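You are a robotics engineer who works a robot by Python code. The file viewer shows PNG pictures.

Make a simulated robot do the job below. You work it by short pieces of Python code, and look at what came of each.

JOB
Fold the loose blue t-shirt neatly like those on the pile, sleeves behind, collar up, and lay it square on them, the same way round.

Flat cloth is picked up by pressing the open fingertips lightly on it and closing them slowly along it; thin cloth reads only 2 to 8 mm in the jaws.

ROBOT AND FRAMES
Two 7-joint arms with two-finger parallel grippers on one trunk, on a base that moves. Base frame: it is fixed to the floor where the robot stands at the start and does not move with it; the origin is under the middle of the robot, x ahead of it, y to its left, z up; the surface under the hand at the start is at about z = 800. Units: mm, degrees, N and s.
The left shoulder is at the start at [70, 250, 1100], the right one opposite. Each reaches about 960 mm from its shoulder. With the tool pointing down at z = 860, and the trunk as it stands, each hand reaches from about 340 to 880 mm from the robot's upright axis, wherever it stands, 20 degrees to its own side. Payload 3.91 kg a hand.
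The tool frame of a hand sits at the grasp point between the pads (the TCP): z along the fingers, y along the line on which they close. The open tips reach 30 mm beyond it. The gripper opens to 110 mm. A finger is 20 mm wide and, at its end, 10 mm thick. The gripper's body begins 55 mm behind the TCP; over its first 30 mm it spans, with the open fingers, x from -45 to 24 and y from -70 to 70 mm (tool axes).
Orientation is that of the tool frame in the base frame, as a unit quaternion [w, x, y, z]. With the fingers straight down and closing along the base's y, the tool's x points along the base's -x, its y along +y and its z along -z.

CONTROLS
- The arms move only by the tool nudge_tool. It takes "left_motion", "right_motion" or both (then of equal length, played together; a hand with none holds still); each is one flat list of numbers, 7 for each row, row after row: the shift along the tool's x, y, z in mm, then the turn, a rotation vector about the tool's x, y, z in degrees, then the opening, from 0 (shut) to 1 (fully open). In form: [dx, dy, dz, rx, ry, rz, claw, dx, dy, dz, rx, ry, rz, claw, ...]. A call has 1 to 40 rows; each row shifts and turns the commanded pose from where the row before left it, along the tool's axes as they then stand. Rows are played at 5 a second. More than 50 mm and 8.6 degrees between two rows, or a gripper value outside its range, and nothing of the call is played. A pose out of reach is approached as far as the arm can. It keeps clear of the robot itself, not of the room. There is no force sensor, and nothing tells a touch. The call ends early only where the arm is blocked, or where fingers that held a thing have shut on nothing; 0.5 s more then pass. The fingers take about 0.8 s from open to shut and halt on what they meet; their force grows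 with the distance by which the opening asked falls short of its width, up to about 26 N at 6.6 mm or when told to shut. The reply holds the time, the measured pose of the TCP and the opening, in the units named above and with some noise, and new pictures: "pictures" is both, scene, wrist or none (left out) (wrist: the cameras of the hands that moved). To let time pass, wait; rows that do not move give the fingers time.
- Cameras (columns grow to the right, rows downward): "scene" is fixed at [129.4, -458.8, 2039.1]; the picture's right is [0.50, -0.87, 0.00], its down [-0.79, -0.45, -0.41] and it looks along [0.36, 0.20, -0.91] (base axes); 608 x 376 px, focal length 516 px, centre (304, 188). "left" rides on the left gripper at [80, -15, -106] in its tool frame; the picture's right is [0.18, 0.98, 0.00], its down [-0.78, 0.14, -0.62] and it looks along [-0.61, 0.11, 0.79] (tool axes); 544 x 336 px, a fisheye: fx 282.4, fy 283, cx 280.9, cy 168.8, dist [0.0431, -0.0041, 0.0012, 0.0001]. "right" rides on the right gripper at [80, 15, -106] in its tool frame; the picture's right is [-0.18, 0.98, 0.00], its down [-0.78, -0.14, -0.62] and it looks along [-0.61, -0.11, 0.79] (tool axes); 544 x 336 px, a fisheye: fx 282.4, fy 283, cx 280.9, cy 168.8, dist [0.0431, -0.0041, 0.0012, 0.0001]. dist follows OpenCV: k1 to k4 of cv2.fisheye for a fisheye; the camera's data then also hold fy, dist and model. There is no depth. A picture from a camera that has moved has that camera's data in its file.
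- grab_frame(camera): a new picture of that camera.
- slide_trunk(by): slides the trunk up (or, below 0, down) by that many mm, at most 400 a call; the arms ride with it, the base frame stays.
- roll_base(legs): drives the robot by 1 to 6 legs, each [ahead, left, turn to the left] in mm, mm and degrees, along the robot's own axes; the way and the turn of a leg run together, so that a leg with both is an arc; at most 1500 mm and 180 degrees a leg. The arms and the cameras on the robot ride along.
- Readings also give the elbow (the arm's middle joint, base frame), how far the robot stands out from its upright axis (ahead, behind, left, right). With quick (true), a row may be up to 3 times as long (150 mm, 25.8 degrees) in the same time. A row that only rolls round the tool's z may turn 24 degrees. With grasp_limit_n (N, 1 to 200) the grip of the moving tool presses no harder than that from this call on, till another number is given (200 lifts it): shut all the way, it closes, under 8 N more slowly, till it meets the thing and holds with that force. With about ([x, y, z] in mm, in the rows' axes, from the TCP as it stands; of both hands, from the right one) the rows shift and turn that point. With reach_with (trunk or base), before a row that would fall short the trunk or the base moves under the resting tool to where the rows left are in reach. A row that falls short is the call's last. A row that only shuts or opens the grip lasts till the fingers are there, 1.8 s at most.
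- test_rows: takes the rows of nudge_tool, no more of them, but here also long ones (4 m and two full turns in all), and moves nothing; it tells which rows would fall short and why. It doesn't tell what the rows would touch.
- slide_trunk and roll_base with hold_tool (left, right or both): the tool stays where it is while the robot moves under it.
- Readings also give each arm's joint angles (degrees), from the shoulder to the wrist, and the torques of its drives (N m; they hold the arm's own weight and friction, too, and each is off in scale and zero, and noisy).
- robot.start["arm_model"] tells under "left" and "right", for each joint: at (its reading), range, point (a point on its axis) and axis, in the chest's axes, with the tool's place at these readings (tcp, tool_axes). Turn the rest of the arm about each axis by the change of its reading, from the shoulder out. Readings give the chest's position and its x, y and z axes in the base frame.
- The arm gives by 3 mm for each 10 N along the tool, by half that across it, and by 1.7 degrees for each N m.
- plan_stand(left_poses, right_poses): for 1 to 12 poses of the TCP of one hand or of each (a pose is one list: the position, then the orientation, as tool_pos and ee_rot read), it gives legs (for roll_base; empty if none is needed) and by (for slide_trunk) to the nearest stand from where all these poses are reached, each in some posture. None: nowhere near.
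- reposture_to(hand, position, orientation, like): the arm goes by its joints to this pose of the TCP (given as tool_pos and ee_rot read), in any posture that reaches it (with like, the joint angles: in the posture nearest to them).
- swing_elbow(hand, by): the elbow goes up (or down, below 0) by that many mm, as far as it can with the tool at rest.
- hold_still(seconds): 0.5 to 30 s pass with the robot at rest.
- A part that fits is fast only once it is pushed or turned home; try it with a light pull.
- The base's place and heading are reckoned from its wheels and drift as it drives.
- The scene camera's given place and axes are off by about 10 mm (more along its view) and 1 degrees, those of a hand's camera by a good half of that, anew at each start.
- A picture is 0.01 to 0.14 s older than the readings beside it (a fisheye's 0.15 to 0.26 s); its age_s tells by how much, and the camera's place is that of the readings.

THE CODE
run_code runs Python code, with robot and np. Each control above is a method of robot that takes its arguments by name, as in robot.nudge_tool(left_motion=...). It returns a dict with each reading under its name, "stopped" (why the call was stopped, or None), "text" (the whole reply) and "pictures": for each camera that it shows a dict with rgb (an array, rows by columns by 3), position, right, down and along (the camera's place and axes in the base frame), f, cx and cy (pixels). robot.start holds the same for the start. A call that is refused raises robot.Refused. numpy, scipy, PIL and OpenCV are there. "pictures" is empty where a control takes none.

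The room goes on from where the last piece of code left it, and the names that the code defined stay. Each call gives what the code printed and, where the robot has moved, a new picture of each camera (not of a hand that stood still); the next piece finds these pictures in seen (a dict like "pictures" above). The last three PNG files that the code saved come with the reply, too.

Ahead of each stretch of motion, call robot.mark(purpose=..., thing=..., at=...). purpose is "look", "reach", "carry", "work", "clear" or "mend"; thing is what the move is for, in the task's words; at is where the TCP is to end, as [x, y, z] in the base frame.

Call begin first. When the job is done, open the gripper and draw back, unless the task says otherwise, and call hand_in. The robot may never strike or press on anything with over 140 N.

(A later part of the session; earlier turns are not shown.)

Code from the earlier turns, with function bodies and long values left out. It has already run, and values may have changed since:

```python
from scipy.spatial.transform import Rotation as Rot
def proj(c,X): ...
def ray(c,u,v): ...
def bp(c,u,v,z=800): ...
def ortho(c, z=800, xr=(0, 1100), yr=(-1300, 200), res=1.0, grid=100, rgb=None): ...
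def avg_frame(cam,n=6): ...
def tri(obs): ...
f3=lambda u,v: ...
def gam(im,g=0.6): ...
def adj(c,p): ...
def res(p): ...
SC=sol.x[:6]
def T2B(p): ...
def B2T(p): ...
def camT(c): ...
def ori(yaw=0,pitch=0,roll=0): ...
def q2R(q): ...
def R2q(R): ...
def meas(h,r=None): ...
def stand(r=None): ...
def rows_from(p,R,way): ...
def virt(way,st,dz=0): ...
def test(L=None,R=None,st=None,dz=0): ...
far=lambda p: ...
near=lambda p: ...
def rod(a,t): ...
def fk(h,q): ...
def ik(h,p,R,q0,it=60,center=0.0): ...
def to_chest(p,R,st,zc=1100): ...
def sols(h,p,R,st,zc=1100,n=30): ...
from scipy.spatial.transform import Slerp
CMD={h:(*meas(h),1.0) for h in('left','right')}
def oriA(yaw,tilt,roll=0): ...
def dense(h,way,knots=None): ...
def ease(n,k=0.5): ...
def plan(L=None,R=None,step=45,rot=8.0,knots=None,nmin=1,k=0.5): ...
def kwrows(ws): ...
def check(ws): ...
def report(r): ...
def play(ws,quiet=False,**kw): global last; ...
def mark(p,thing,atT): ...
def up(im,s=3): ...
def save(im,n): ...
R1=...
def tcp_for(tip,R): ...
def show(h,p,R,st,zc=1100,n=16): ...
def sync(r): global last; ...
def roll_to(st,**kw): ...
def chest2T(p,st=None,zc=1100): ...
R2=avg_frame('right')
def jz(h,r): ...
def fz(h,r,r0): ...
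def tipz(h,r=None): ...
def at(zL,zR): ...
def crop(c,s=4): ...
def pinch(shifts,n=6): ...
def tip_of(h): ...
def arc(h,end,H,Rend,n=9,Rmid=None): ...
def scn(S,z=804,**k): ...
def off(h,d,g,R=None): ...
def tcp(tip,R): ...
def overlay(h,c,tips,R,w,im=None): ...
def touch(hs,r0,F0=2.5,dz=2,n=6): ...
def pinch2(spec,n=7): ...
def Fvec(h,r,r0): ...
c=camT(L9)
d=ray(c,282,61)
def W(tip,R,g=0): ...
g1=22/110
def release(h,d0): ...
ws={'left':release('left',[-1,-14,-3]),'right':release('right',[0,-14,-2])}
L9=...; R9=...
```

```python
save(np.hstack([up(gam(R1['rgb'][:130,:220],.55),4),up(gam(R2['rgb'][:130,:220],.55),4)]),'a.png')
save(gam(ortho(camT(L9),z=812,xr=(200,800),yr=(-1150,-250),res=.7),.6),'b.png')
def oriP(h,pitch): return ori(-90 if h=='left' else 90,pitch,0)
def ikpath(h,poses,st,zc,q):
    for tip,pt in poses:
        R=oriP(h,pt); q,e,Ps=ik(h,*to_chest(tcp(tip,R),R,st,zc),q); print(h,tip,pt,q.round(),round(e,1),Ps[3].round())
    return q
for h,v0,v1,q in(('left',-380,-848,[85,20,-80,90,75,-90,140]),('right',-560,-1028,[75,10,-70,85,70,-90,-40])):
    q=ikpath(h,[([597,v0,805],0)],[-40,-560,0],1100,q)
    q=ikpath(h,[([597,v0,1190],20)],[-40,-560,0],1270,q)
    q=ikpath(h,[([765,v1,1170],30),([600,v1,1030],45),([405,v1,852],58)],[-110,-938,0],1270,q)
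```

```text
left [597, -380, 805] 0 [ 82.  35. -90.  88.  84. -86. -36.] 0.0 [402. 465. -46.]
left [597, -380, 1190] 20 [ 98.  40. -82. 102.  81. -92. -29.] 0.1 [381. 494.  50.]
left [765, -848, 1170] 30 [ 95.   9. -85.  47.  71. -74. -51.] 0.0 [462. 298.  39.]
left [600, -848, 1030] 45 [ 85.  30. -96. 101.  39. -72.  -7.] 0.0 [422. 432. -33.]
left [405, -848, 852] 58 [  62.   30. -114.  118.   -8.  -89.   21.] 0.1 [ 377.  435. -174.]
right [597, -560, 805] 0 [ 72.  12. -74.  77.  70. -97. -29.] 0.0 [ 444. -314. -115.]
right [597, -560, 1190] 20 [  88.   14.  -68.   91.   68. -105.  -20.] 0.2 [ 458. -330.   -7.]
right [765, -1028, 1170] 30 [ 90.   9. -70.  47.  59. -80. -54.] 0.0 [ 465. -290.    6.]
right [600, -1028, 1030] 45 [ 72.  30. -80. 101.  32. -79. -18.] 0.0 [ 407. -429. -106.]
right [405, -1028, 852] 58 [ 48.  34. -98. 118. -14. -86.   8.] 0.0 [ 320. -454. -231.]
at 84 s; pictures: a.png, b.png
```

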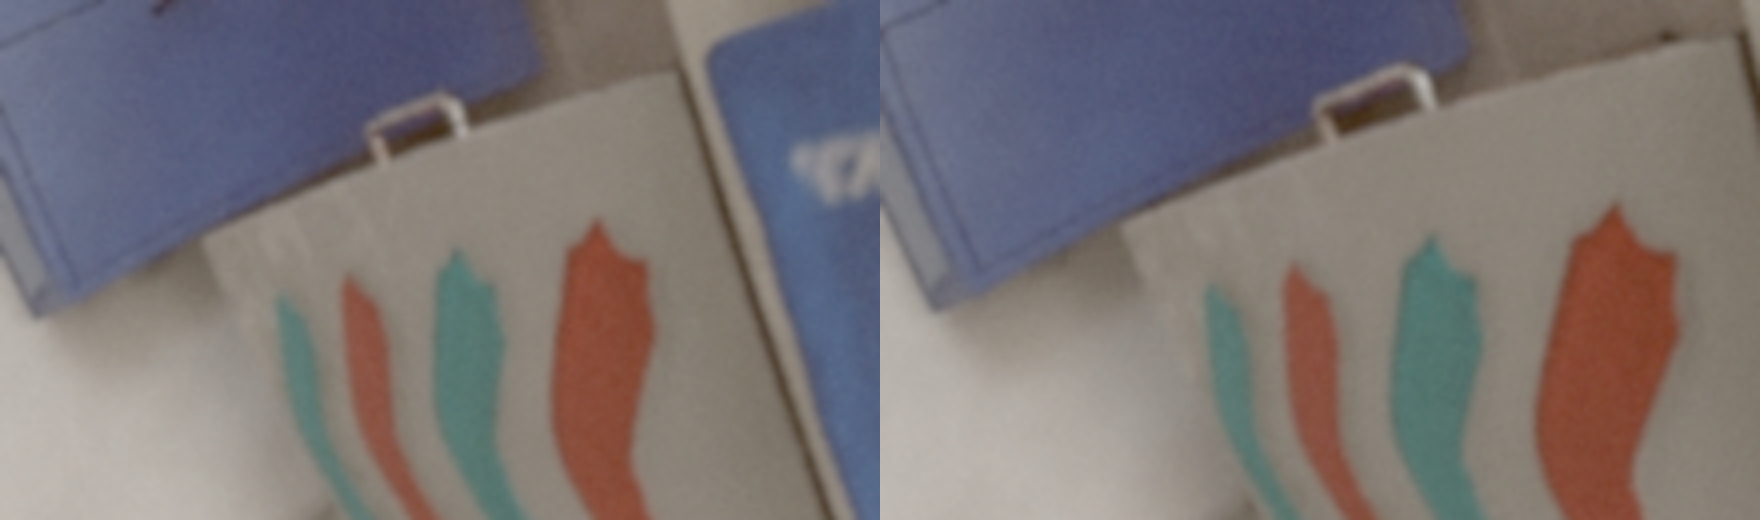

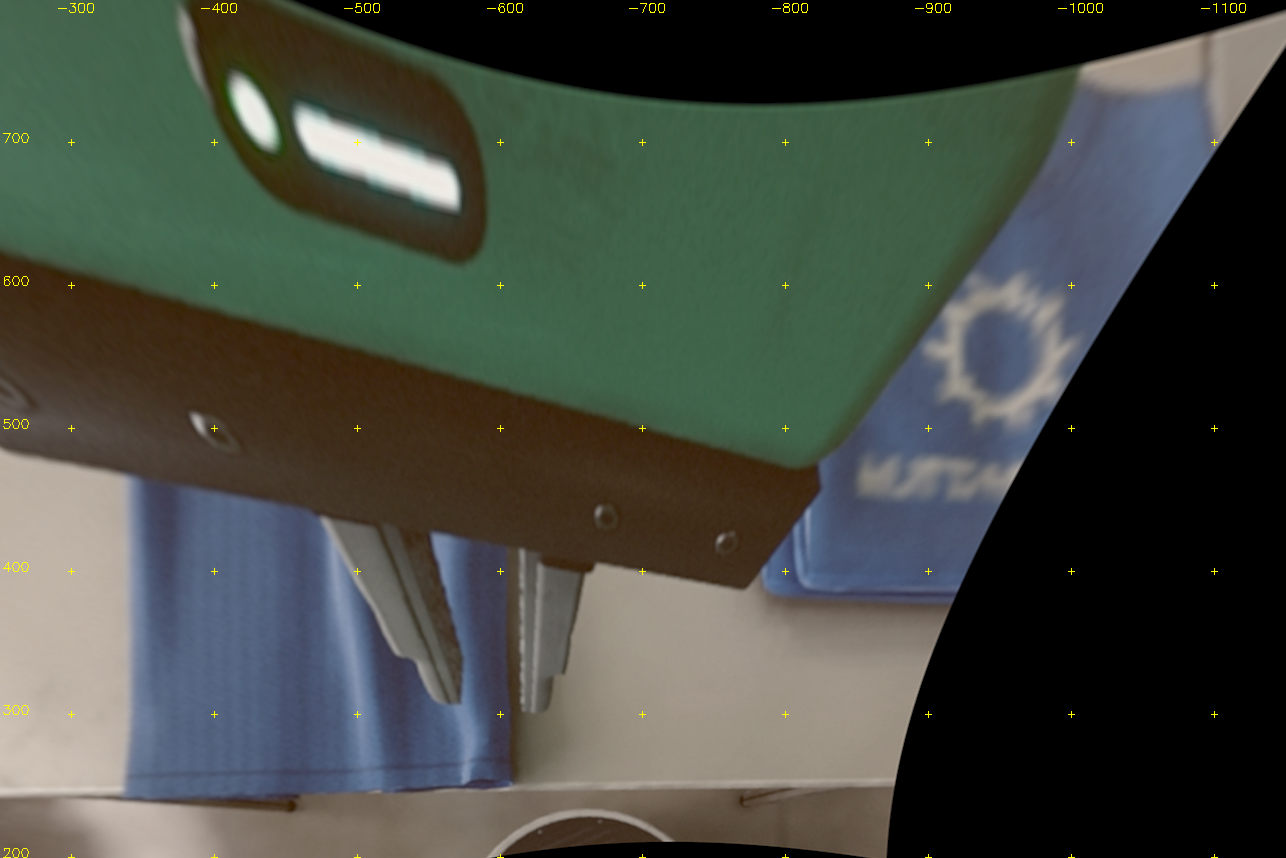

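```python
X,e=tri([(camT(R1),(135,17.5)),(camT(R2),(146.8,12.5))]); print('blue thing corner',X.round(),e)
if X[1]<-1500:
    mark('reach','the middle of the blue t-shirt',[597,-560,900])
    r=roll_to([-40,-565,0])
    R10=avg_frame('right',4); L10=avg_frame('left',4)
    save(np.vstack([up(gam(R10['rgb'],.6),2),up(gam(L10['rgb'],.6),2)]),'a.png')
```

```text
blue thing corner [  365. -2218.   205.] [array([-0.2, -0.6]), array([0.3, 0.6])]
left pos [ 230.6 -676.   952.6] err [0. 0. 0.] ang 0.0 w 22.3 q [102.3, -9.1, -91.0, 113.6, 109.4, -93.5, 96.9] elb [ 413. -400. 1183.]
right pos [ 745.7 -951.7  932.4] err [0. 0. 0.] ang 0.0 w 21.8 q [61.3, 44.6, -40.3, 69.2, 83.0, -69.5, 41.3] elb [  291. -1088.   972.]
t 85.9 stand [ -39.4 -565.    -0.2] chest z 1099.9 stopped None
at 86 s; pictures: scene, right, left, a.png
```

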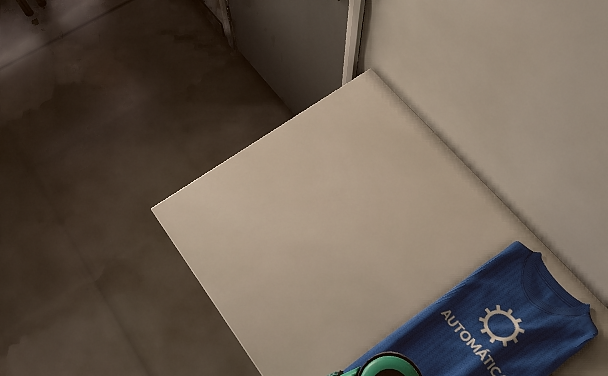

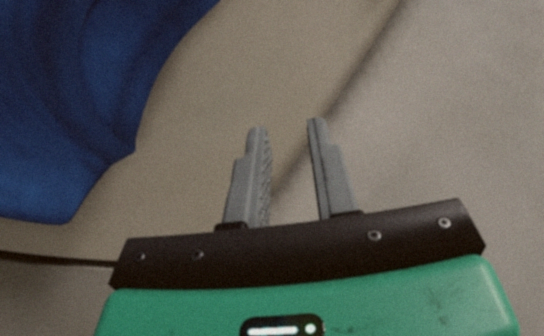

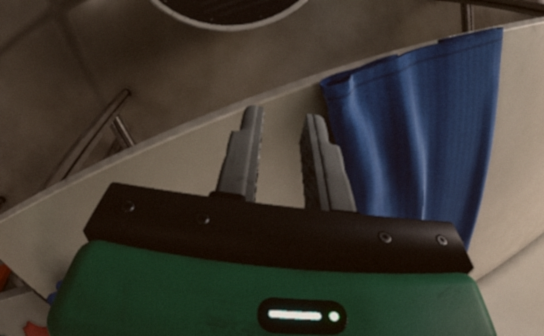

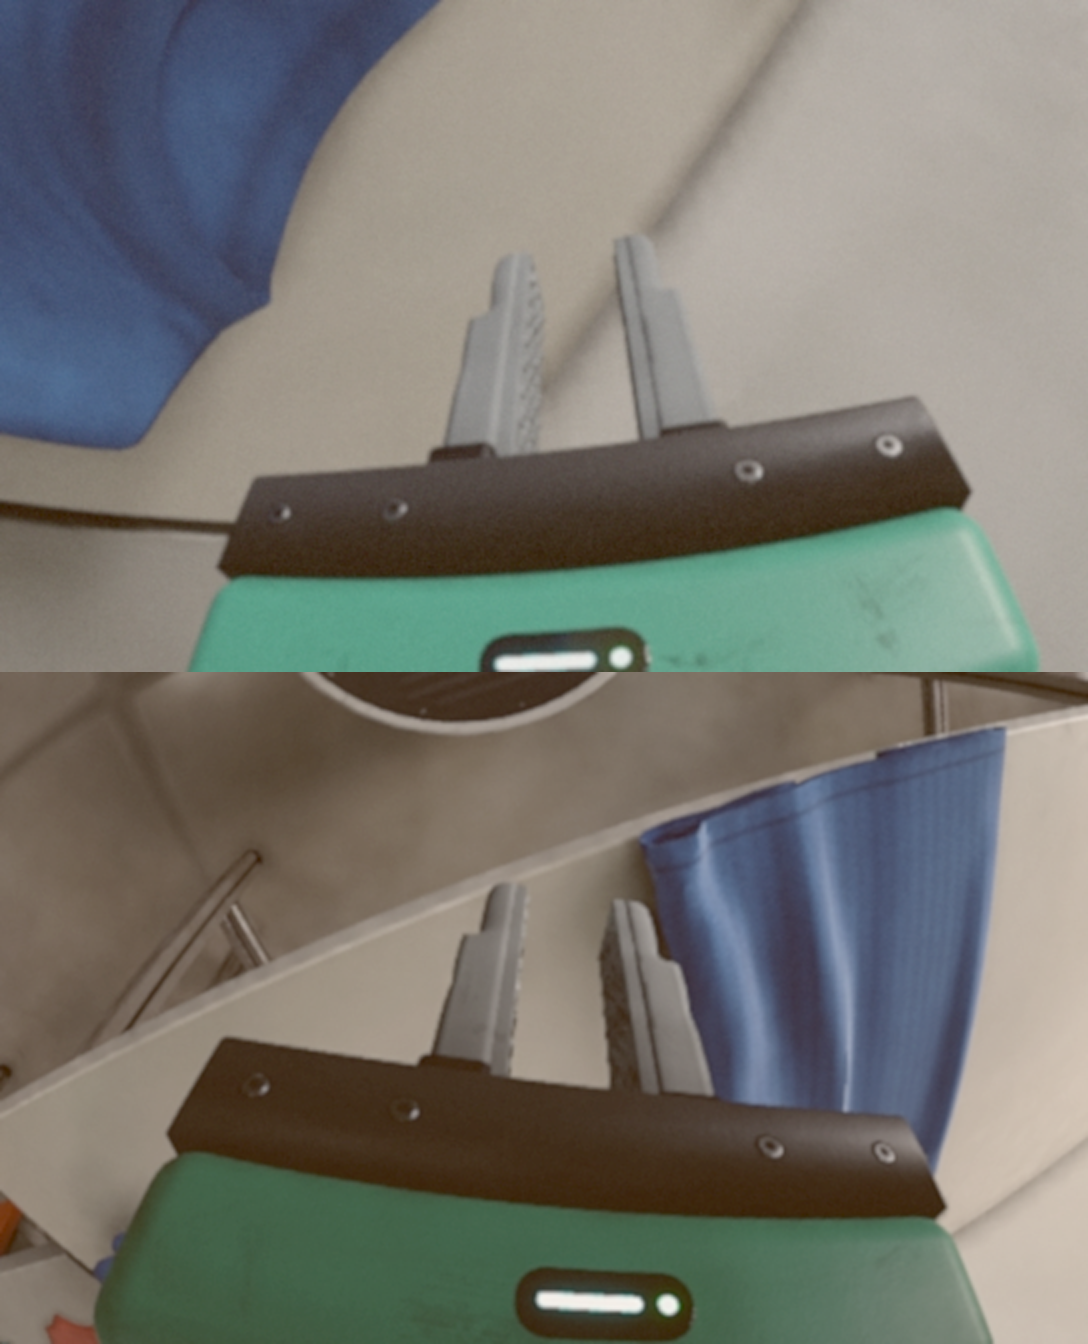

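```python
RL=oriP('left',0); RR=oriP('right',0); g3=60/110
ws=plan(L=[W([430,-480,965],oriA(-55,-3,5),.4),W([590,-385,970],RL,g3)],R=[W([680,-770,970],oriA(30,8,18),.4),W([590,-585,970],RR,g3)],knots=[0,.5,1],rot=8.4,k=.3)
if check(ws):
    mark('reach','the middle of the blue t-shirt',[590,-570,830]); r=play(ws)
    R11=avg_frame('right',5); L11=avg_frame('left',5)
    save(np.vstack([up(gam(R11['rgb'],.6),2),up(gam(L11['rgb'],.6),2)]),'a.png')
    save(np.hstack([gam(ortho(camT(L11),z=812,xr=(200,1020),yr=(-720,-250),res=.7,grid=50),.6),gam(ortho(camT(R11),z=805,xr=(200,1020),yr=(-720,-250),res=.7,grid=50),.6)]),'b.png')
```

```text
18 rows: every row is in reach
left pos [ 590.3 -384.5 1000.7] err [0.3 0.5 0.7] ang 0.2 w 58.3 q [96.8, 36.5, -85.4, 91.4, 95.3, -98.2, -34.3] elb [ 361.  -94. 1138.]
right pos [ 590.2 -584.7  998.7] err [ 0.2  0.3 -1.3] ang 0.2 w 58.9 q [92.8, 15.9, -79.7, 81.7, 90.6, -101.2, -24.3] elb [ 416. -907. 1119.]
t 90.7 stand [ -39.4 -565.    -0.1] chest z 1096.4 stopped None
at 91 s; pictures: scene, right, left, a.png, b.png
```

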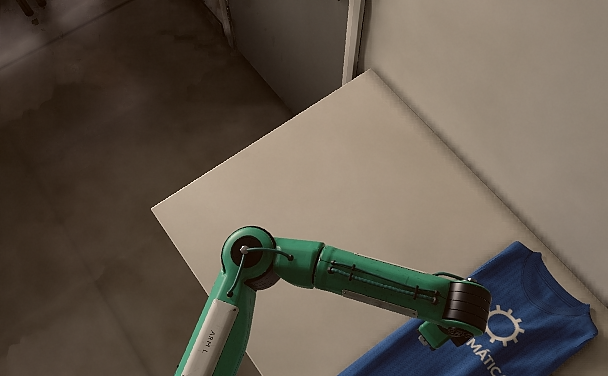

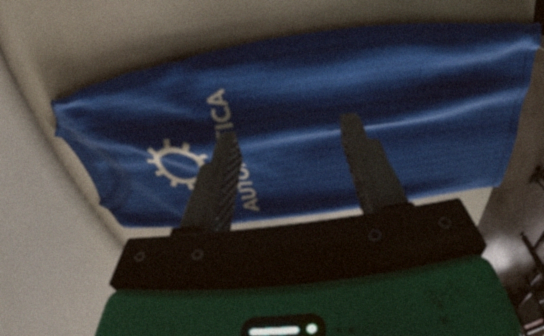

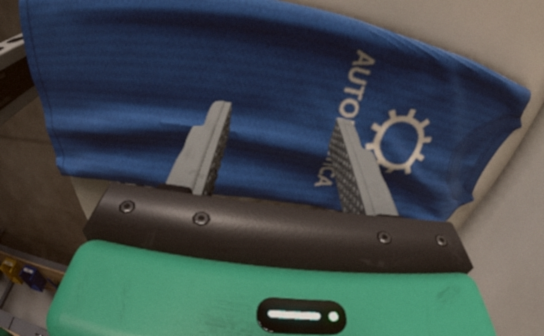

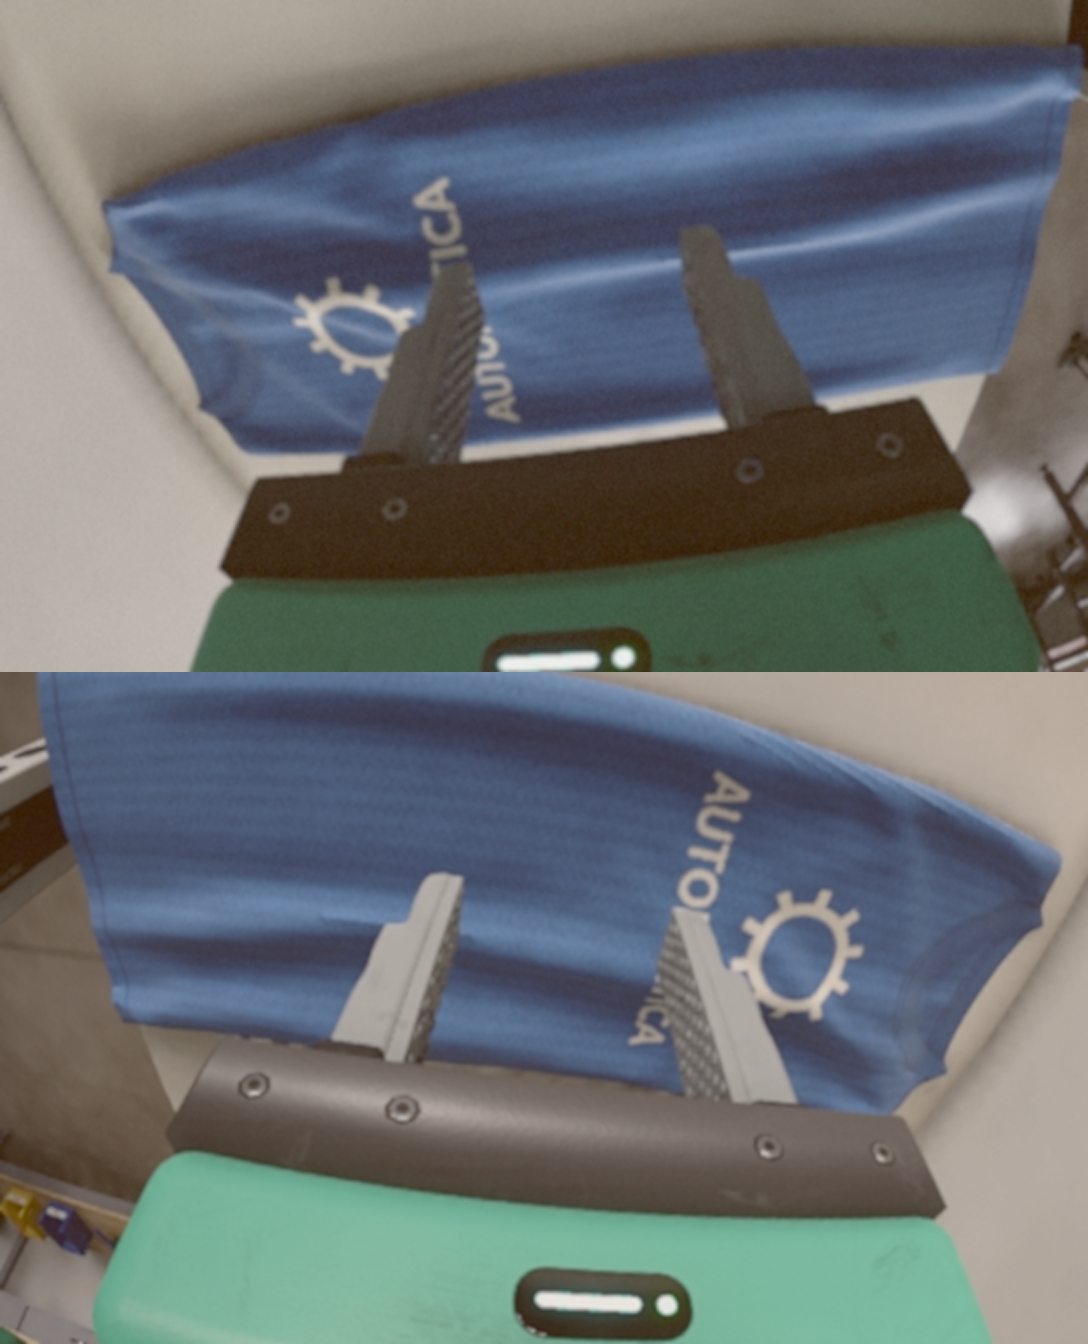

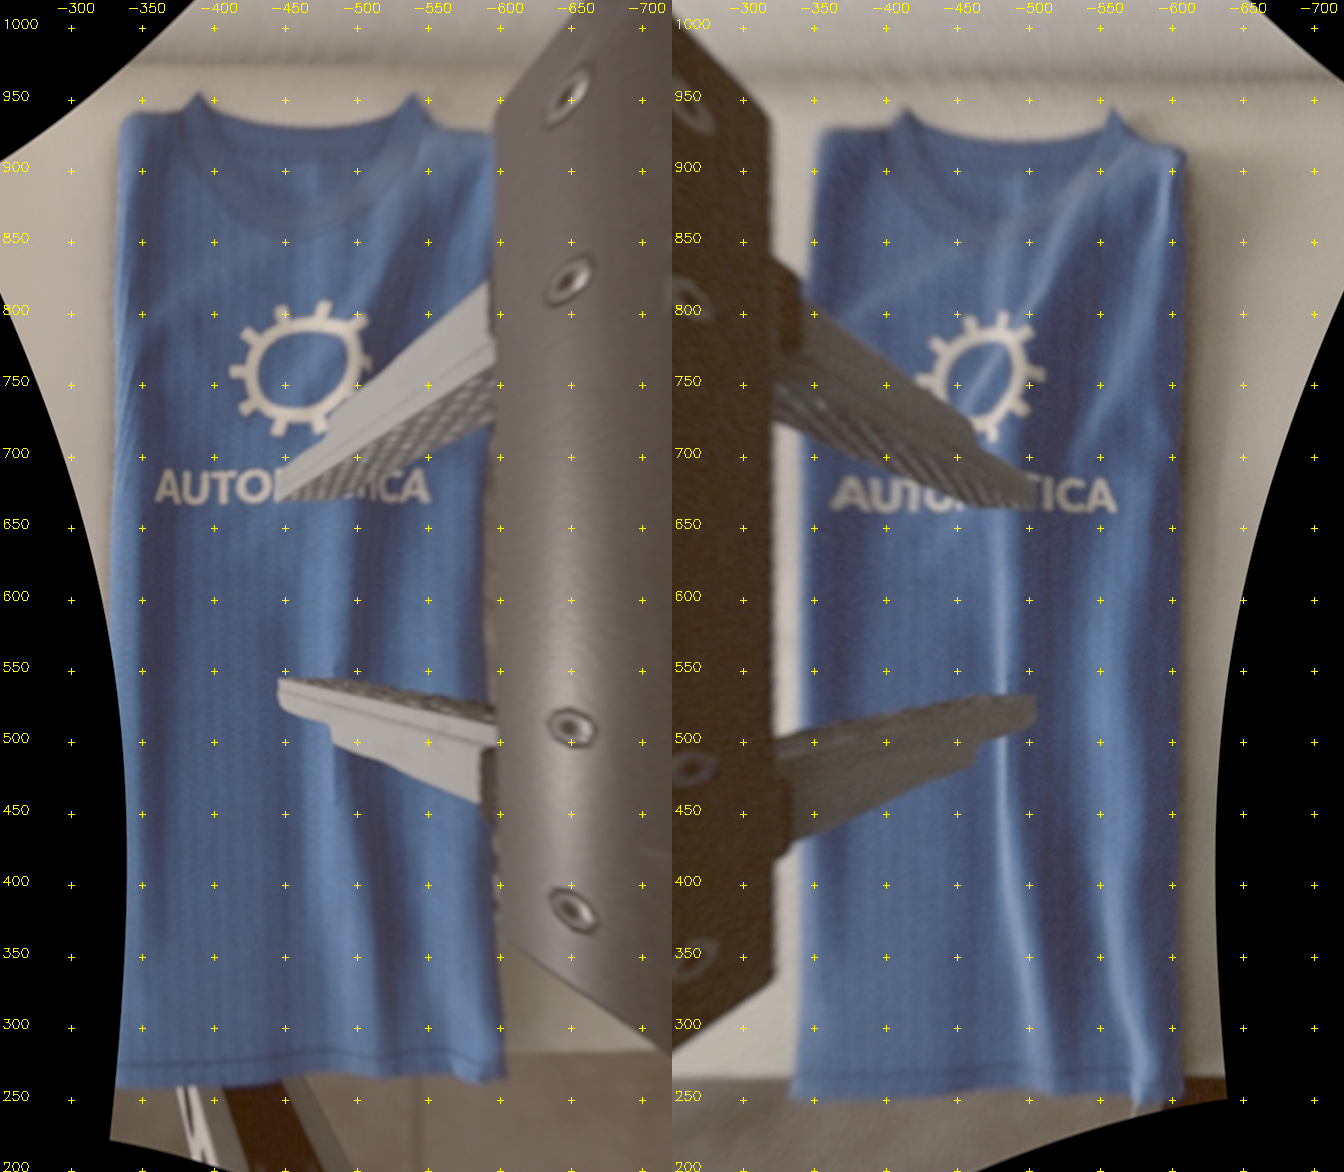

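```python
tL=[594,-370]; tR=[586,-570]
r0=play(plan(L=[W([*tL,835],RL,g3)],R=[W([*tR,828],RR,g3)],nmin=4),quiet=True)
play(plan(L=[W([*tL,805],RL,g3)],R=[W([*tR,797],RR,g3)],nmin=3),quiet=True)
touch(['left','right'],r0,F0=5,dz=2,n=5)
R12=avg_frame('right',3); L12=avg_frame('left',3)
save(np.vstack([up(gam(R12['rgb'],.6),2),up(gam(L12['rgb'],.6),2)]),'a.png')
```

```text
left cmd tip 805.0 meas 807.4 F 4.1
right cmd tip 797.0 meas 797.3 F 3.4
left cmd tip 803.0 meas 806.9 F 8.3
right cmd tip 795.0 meas 796.9 F 5.2
at 94 s; pictures: scene, right, left, a.png
```

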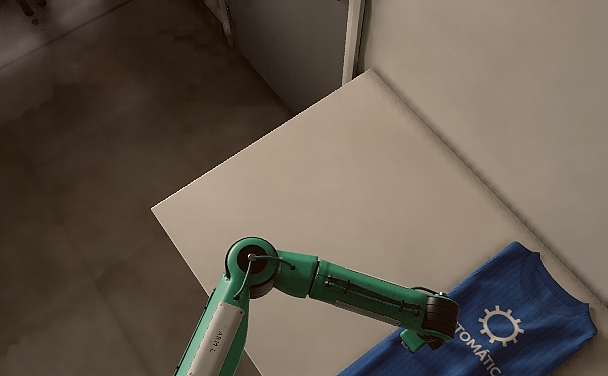

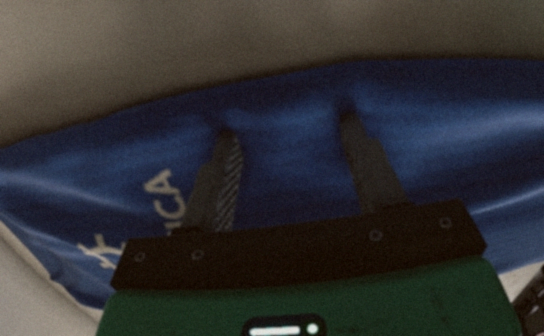

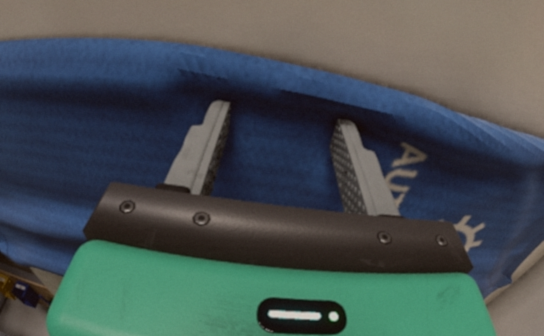

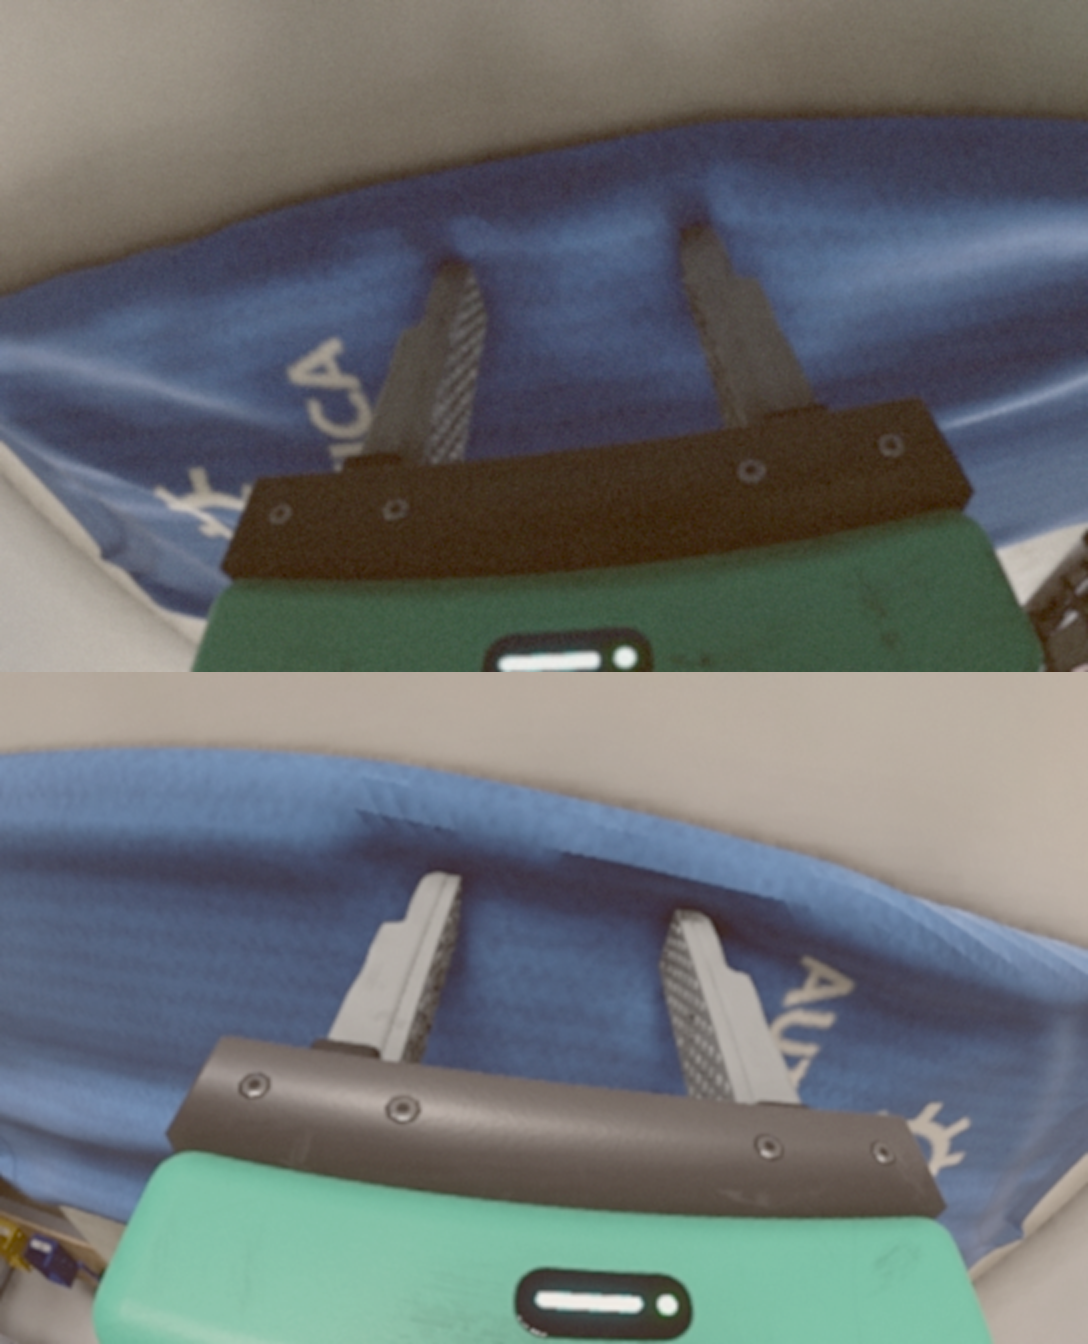

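```python
mark('work','pinch the middle of the blue t-shirt',CMD['right'][0])
r=pinch({'left':[0,0,0.5],'right':[0,0,-0.5]},n=8)
R12=avg_frame('right',4); L12=avg_frame('left',4); S=avg_frame('scene',3)
save(np.vstack([up(gam(R12['rgb'],.55),2),up(gam(L12['rgb'],.6),2)]),'a.png')
```

```text
left pos [ 593.9 -369.8  837.9] err [-0.1  0.2  4.4] ang 0.5 w 8.0 q [83.3, 38.3, -90.9, 91.5, 84.2, -84.7, -36.2] elb [ 355.  -84. 1063.]
right pos [ 586.7 -569.8  826.9] err [0.7 0.2 2.4] ang 0.2 w 8.8 q [79.5, 14.8, -87.0, 81.0, 79.6, -88.6, -24.5] elb [ 413. -899. 1031.]
t 102.8 stand [ -39.4 -565.    -0.1] chest z 1101.3 stopped None
at 103 s; pictures: scene, right, left, a.png
```

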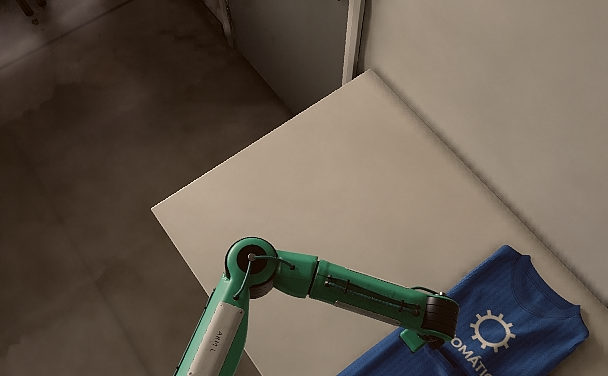

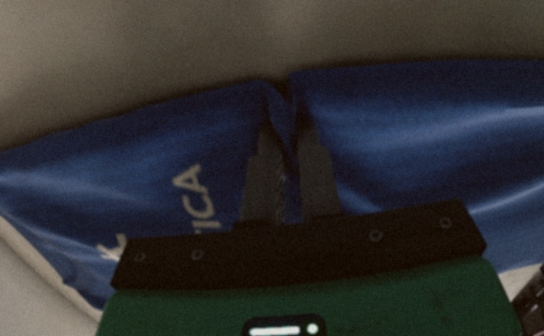

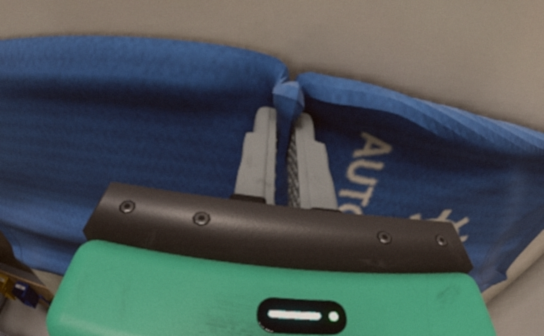

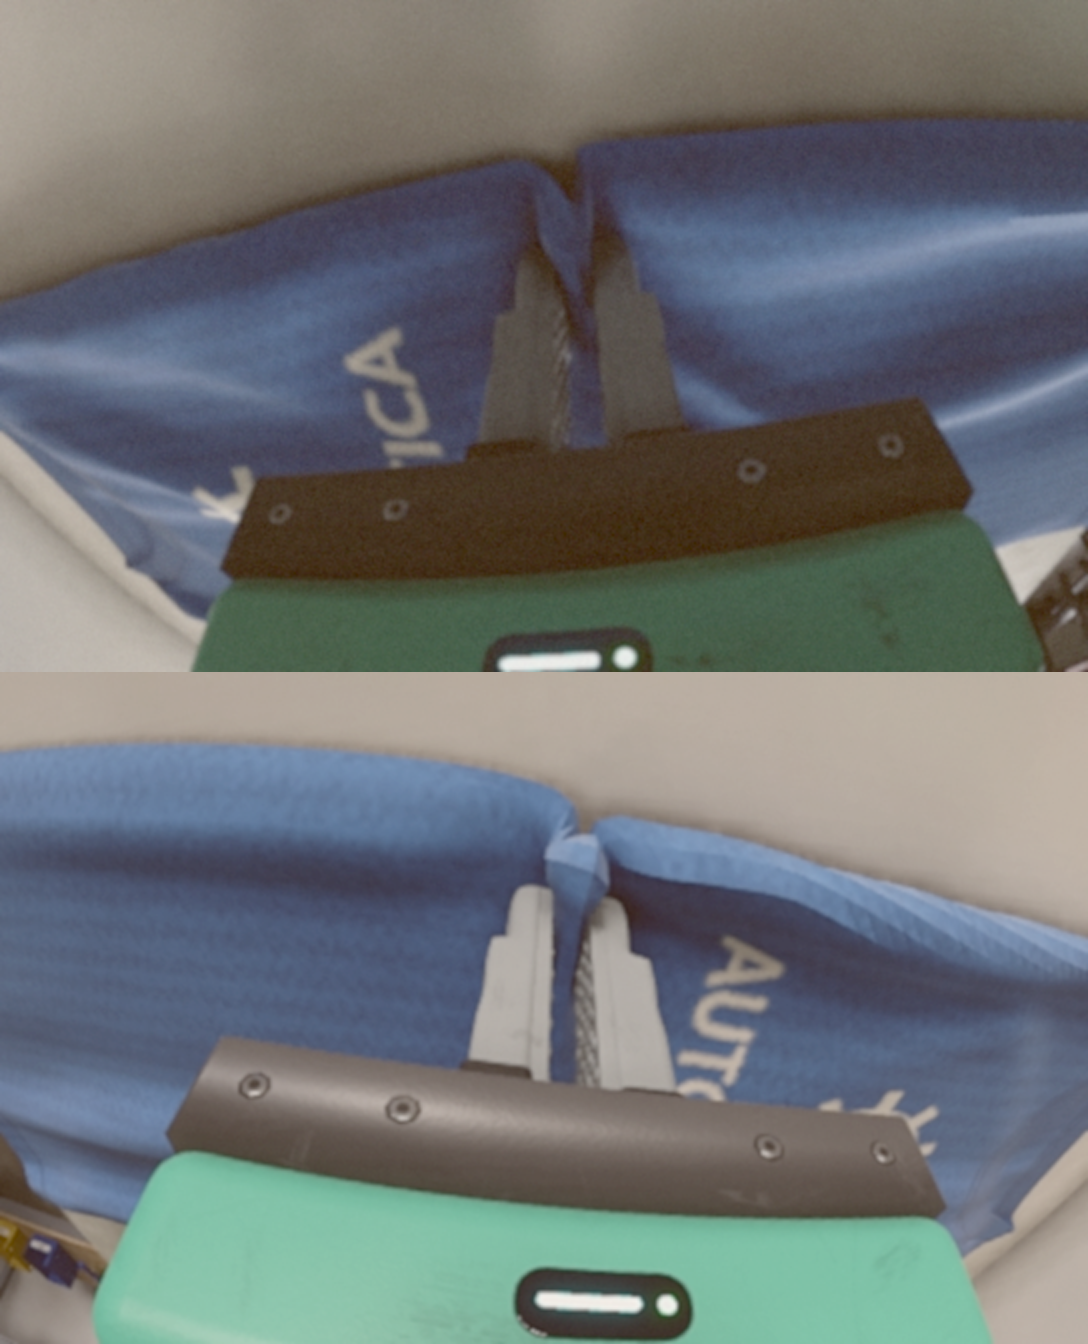

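```python
ws=plan(L=[W([594,-369,850],RL),W([594,-367,1025],RL)],R=[W([586,-571,840],RR),W([586,-573,1015],RR)],step=28)
if check(ws):
    mark('carry','the blue t-shirt, hanging in half, to the pile',[586,-573,1220]); r0=play(ws)
    R12=avg_frame('right',3); L12=avg_frame('left',3); S=avg_frame('scene',3)
    save(np.vstack([up(gam(R12['rgb'],.55),2),up(gam(L12['rgb'],.6),2)]),'a.png')
```

```text
10 rows: every row is in reach
left pos [ 594.6 -366.2 1055.6] err [0.6 0.8 0.6] ang 0.2 w 7.9 q [100.6, 37.1, -83.6, 88.6, 98.1, -102.6, -37.1] elb [ 356.  -91. 1164.]
right pos [ 586.4 -572.2 1043.1] err [ 0.4  0.8 -1.9] ang 0.2 w 8.4 q [97.7, 14.3, -80.9, 79.5, 95.2, -102.0, -23.9] elb [ 416. -896. 1157.]
t 105.4 stand [ -39.4 -565.    -0.1] chest z 1100.7 stopped None
at 106 s; pictures: scene, right, left, a.png
```

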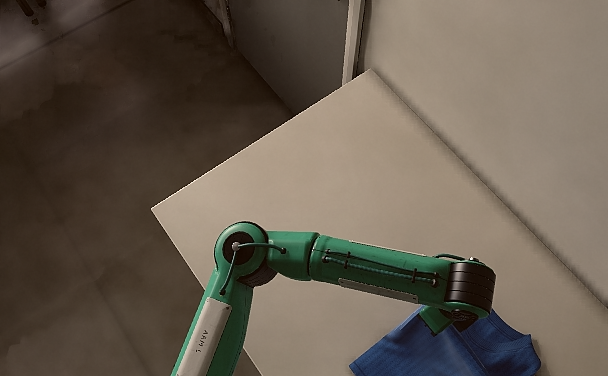

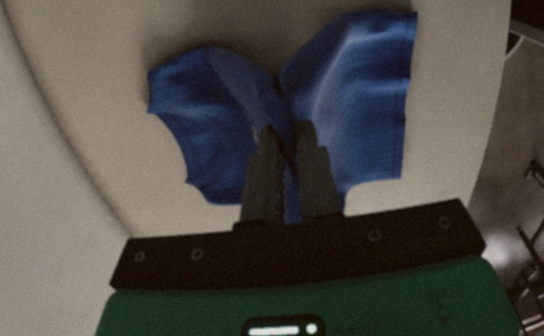

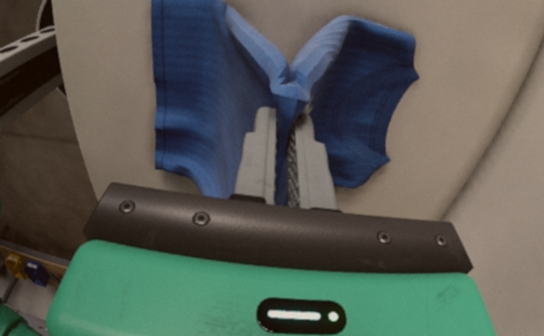

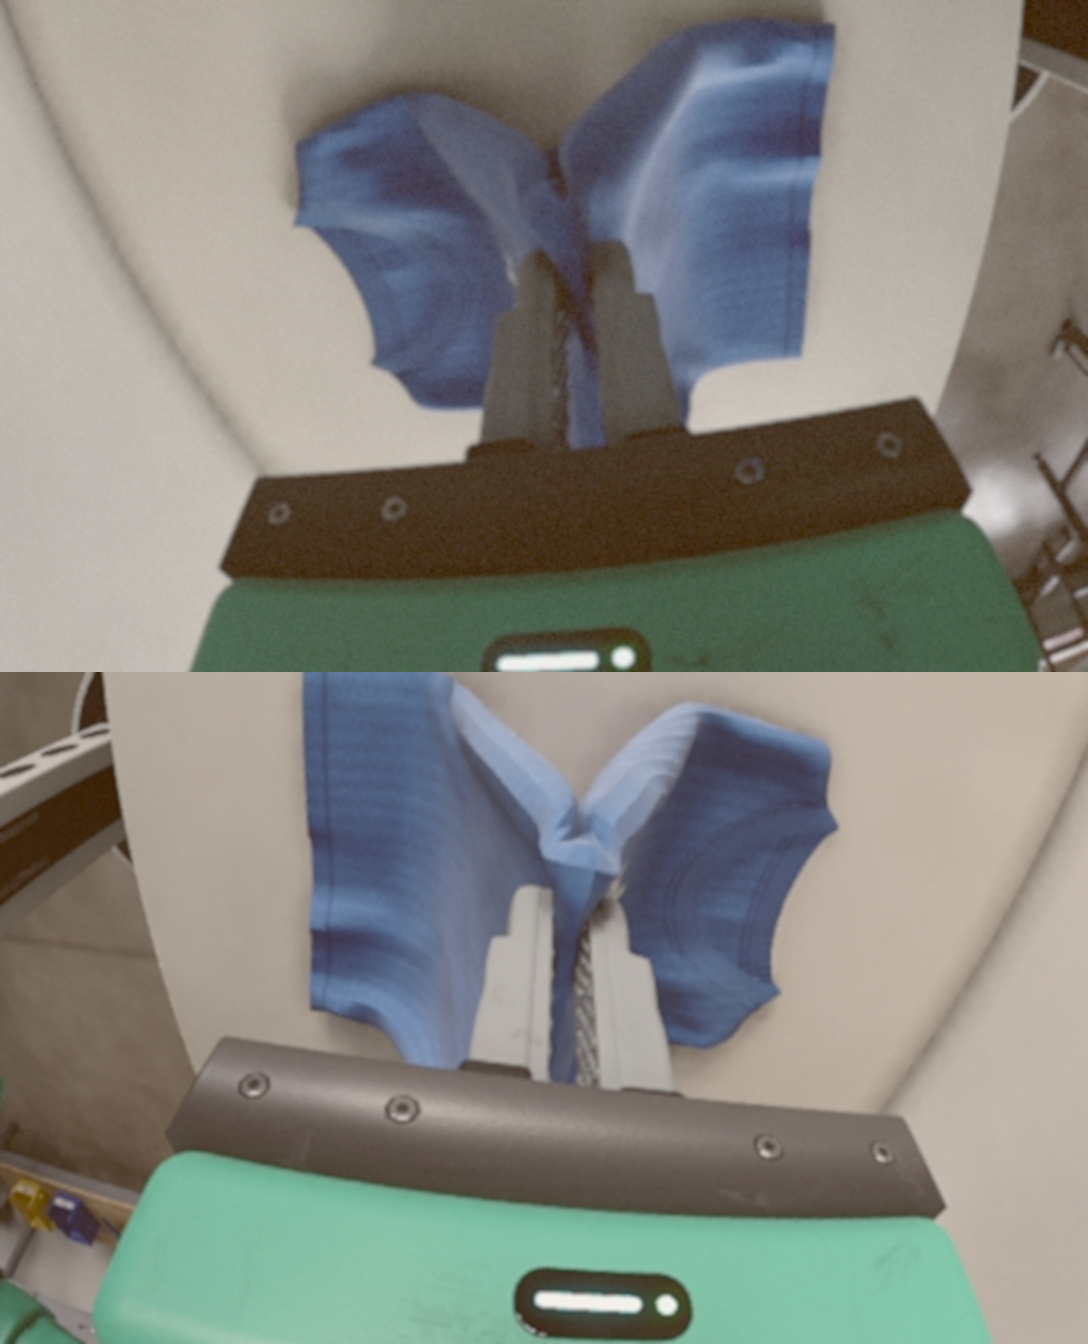

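```python
r=robot.slide_trunk(by=190); sync(r); report(r)
R12=avg_frame('right',3); L12=avg_frame('left',3); S=avg_frame('scene',3)
save(np.vstack([up(gam(R12['rgb'],.55),2),up(gam(L12['rgb'],.6),2)]),'a.png')
save(up(gam(S['rgb'][200:,250:],.6),3),'b.png')
```

```text
left pos [ 594.9 -365.8 1245.2] err [0. 0. 0.] ang 0.0 w 7.9 q [101.2, 37.2, -84.1, 88.5, 98.6, -102.5, -37.0] elb [ 356.  -90. 1354.]
right pos [ 586.8 -571.2 1233. ] err [0. 0. 0.] ang 0.0 w 8.4 q [98.0, 14.2, -80.9, 79.5, 95.5, -102.0, -23.8] elb [ 416. -896. 1346.]
t 108.8 stand [ -39.4 -565.    -0.1] chest z 1287.9 stopped None
at 110 s; pictures: scene, right, left, a.png, b.png
```

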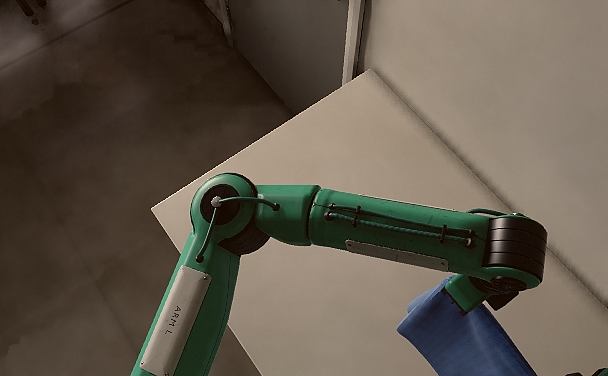

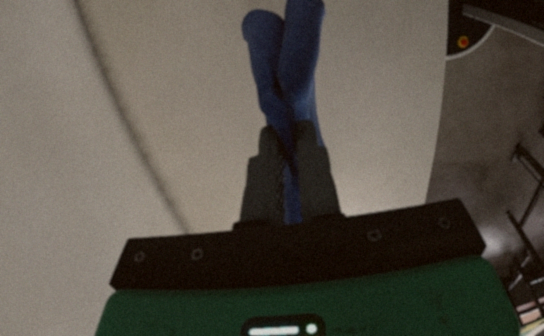

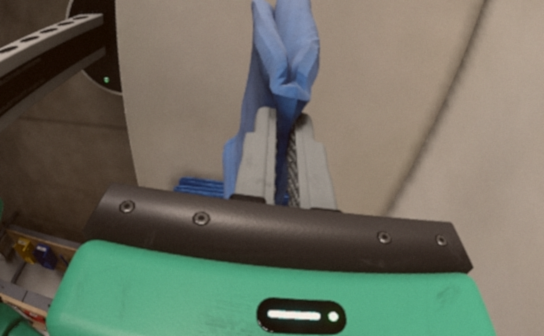

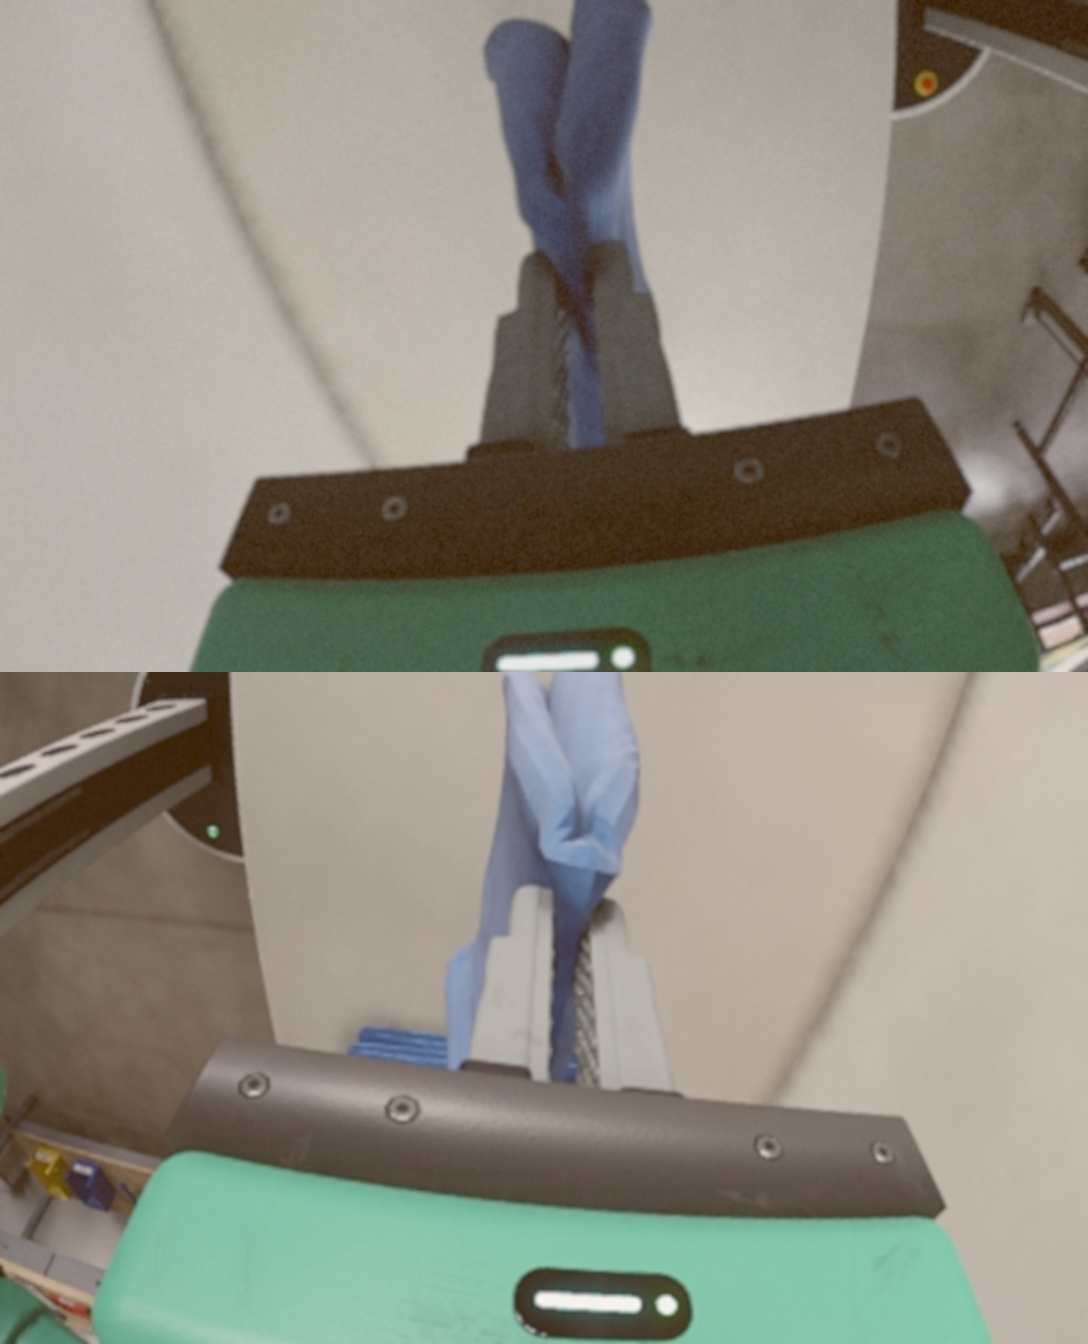

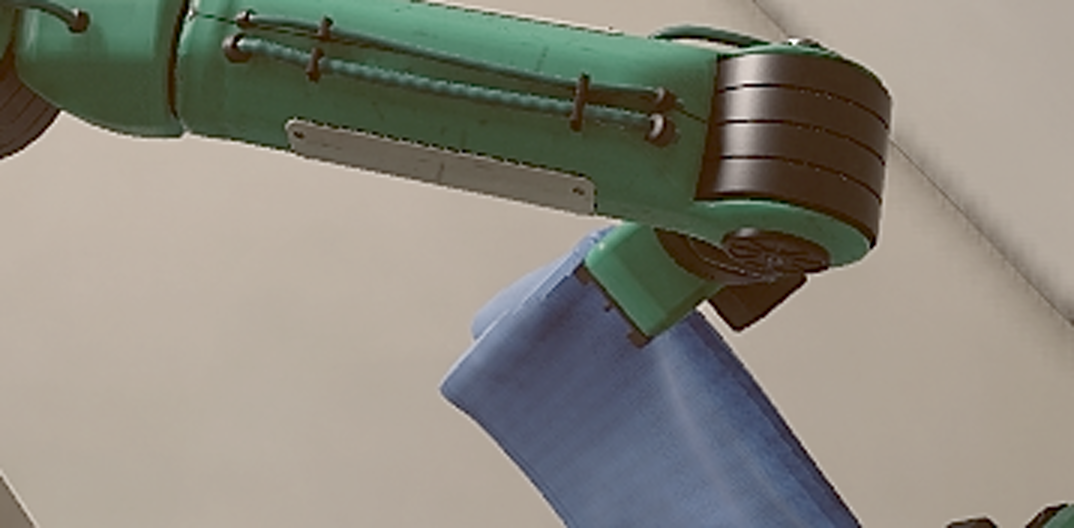

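```python
cS=camT(adj(S,SC))
for n,p in dict(hem=(397,329),sh=(407,312)).items():
    print(n,[bp(cS,*p,z=z).round() for z in(860,880,900,920)])
print(tip_of('left'),tip_of('right'))
c=camT(R10)
for z in(820,828): print(z,bp(c,135,151,z=z).round(),bp(c,69,221,z=z).round(),bp(c,2,216,z=z).round())
print('tip R',tri([(camT(R10),(135,151)),(camT(R1),f3(762,501))]))
save(np.hstack([gam(ortho(camT(L12),z=825,xr=(330,780),yr=(-900,-700),res=.5,grid=50),.6),gam(ortho(c,z=822,xr=(330,780),yr=(-1150,-850),res=.5,grid=50),.6)]),'a.png')
```

```text
hem [array([ 557., -331.,  860.]), array([ 552., -332.,  880.]), array([ 548., -332.,  900.]), array([ 543., -333.,  920.])]
sh [array([ 599., -316.,  860.]), array([ 594., -317.,  880.]), array([ 588., -318.,  900.]), array([ 583., -319.,  920.])]
[ 594.95 -365.91 1215.2 ] [ 586.84 -571.21 1203.  ]
820 [  744. -1006.   820.] [  718. -1077.   820.] [  666. -1084.   820.]
828 [  739. -1003.   828.] [  714. -1072.   828.] [  665. -1078.   828.]
tip R (array([  734.99, -1006.74,   824.14]), [array([-8.7,  0.1]), array([1.2, 2.7])])
at 110 s; pictures: a.png
```

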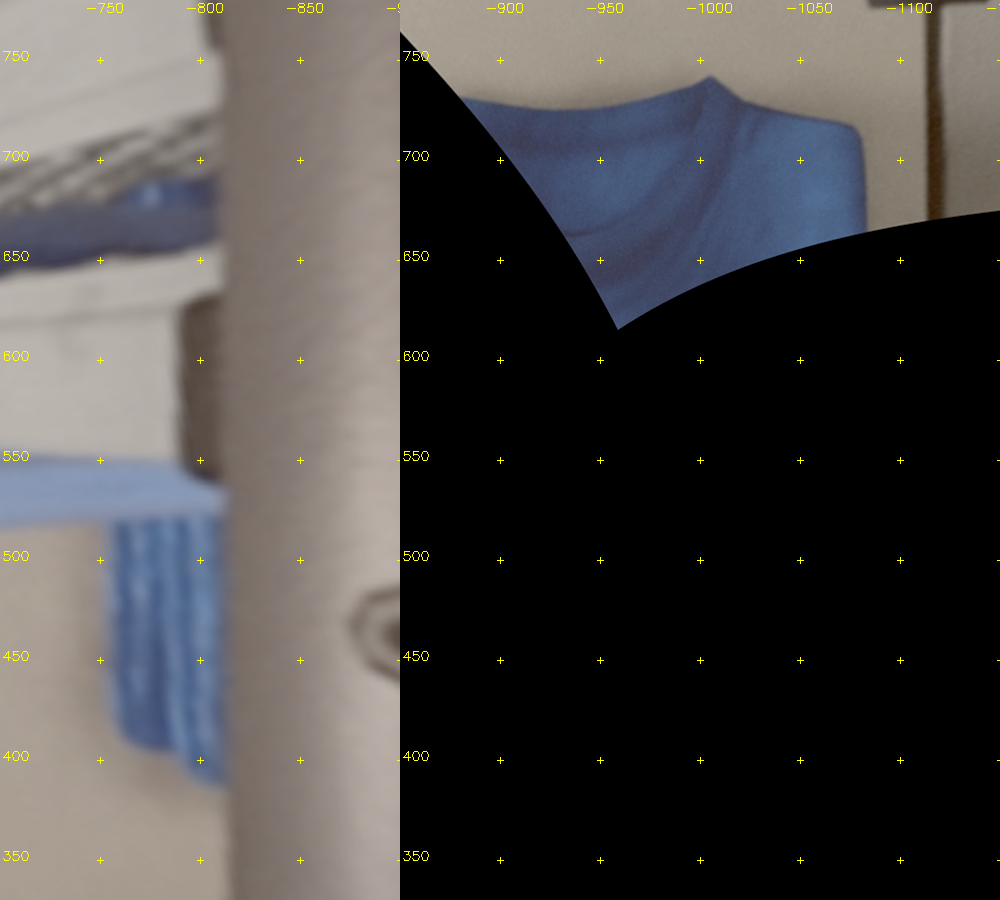

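```python
mark('carry','the blue t-shirt, hanging in half, to the pile',[525,-950,1233])
r=roll_to([-100,-940,0])
R13=avg_frame('right',6); L13=avg_frame('left',6)
print(tip_of('left'),tip_of('right'))
save(np.vstack([up(gam(R13['rgb'],.55),2),up(gam(L13['rgb'],.6),2)]),'a.png')
save(np.hstack([gam(ortho(camT(L13),z=838,xr=(220,820),yr=(-1170,-720),res=.6,grid=50),.6),gam(ortho(camT(R13),z=828,xr=(220,820),yr=(-1170,-720),res=.6,grid=50),.6)]),'b.png')
```

```text
left pos [ 533.7 -747.5 1244.9] err [0. 0. 0.] ang 0.0 w 7.9 q [101.1, 37.2, -84.1, 88.6, 98.6, -102.5, -37.0] elb [ 296. -472. 1354.]
right pos [ 523.7 -953.6 1232.9] err [0. 0. 0.] ang 0.0 w 8.4 q [98.0, 14.2, -80.9, 79.6, 95.5, -102.0, -23.8] elb [  350. -1279.  1346.]
t 112.2 stand [-101.8 -938.6   -0.9] chest z 1287.9 stopped None
[ 533.71 -747.57 1214.9 ] [ 523.74 -953.65 1202.9 ]
at 113 s; pictures: scene, right, left, a.png, b.png
```

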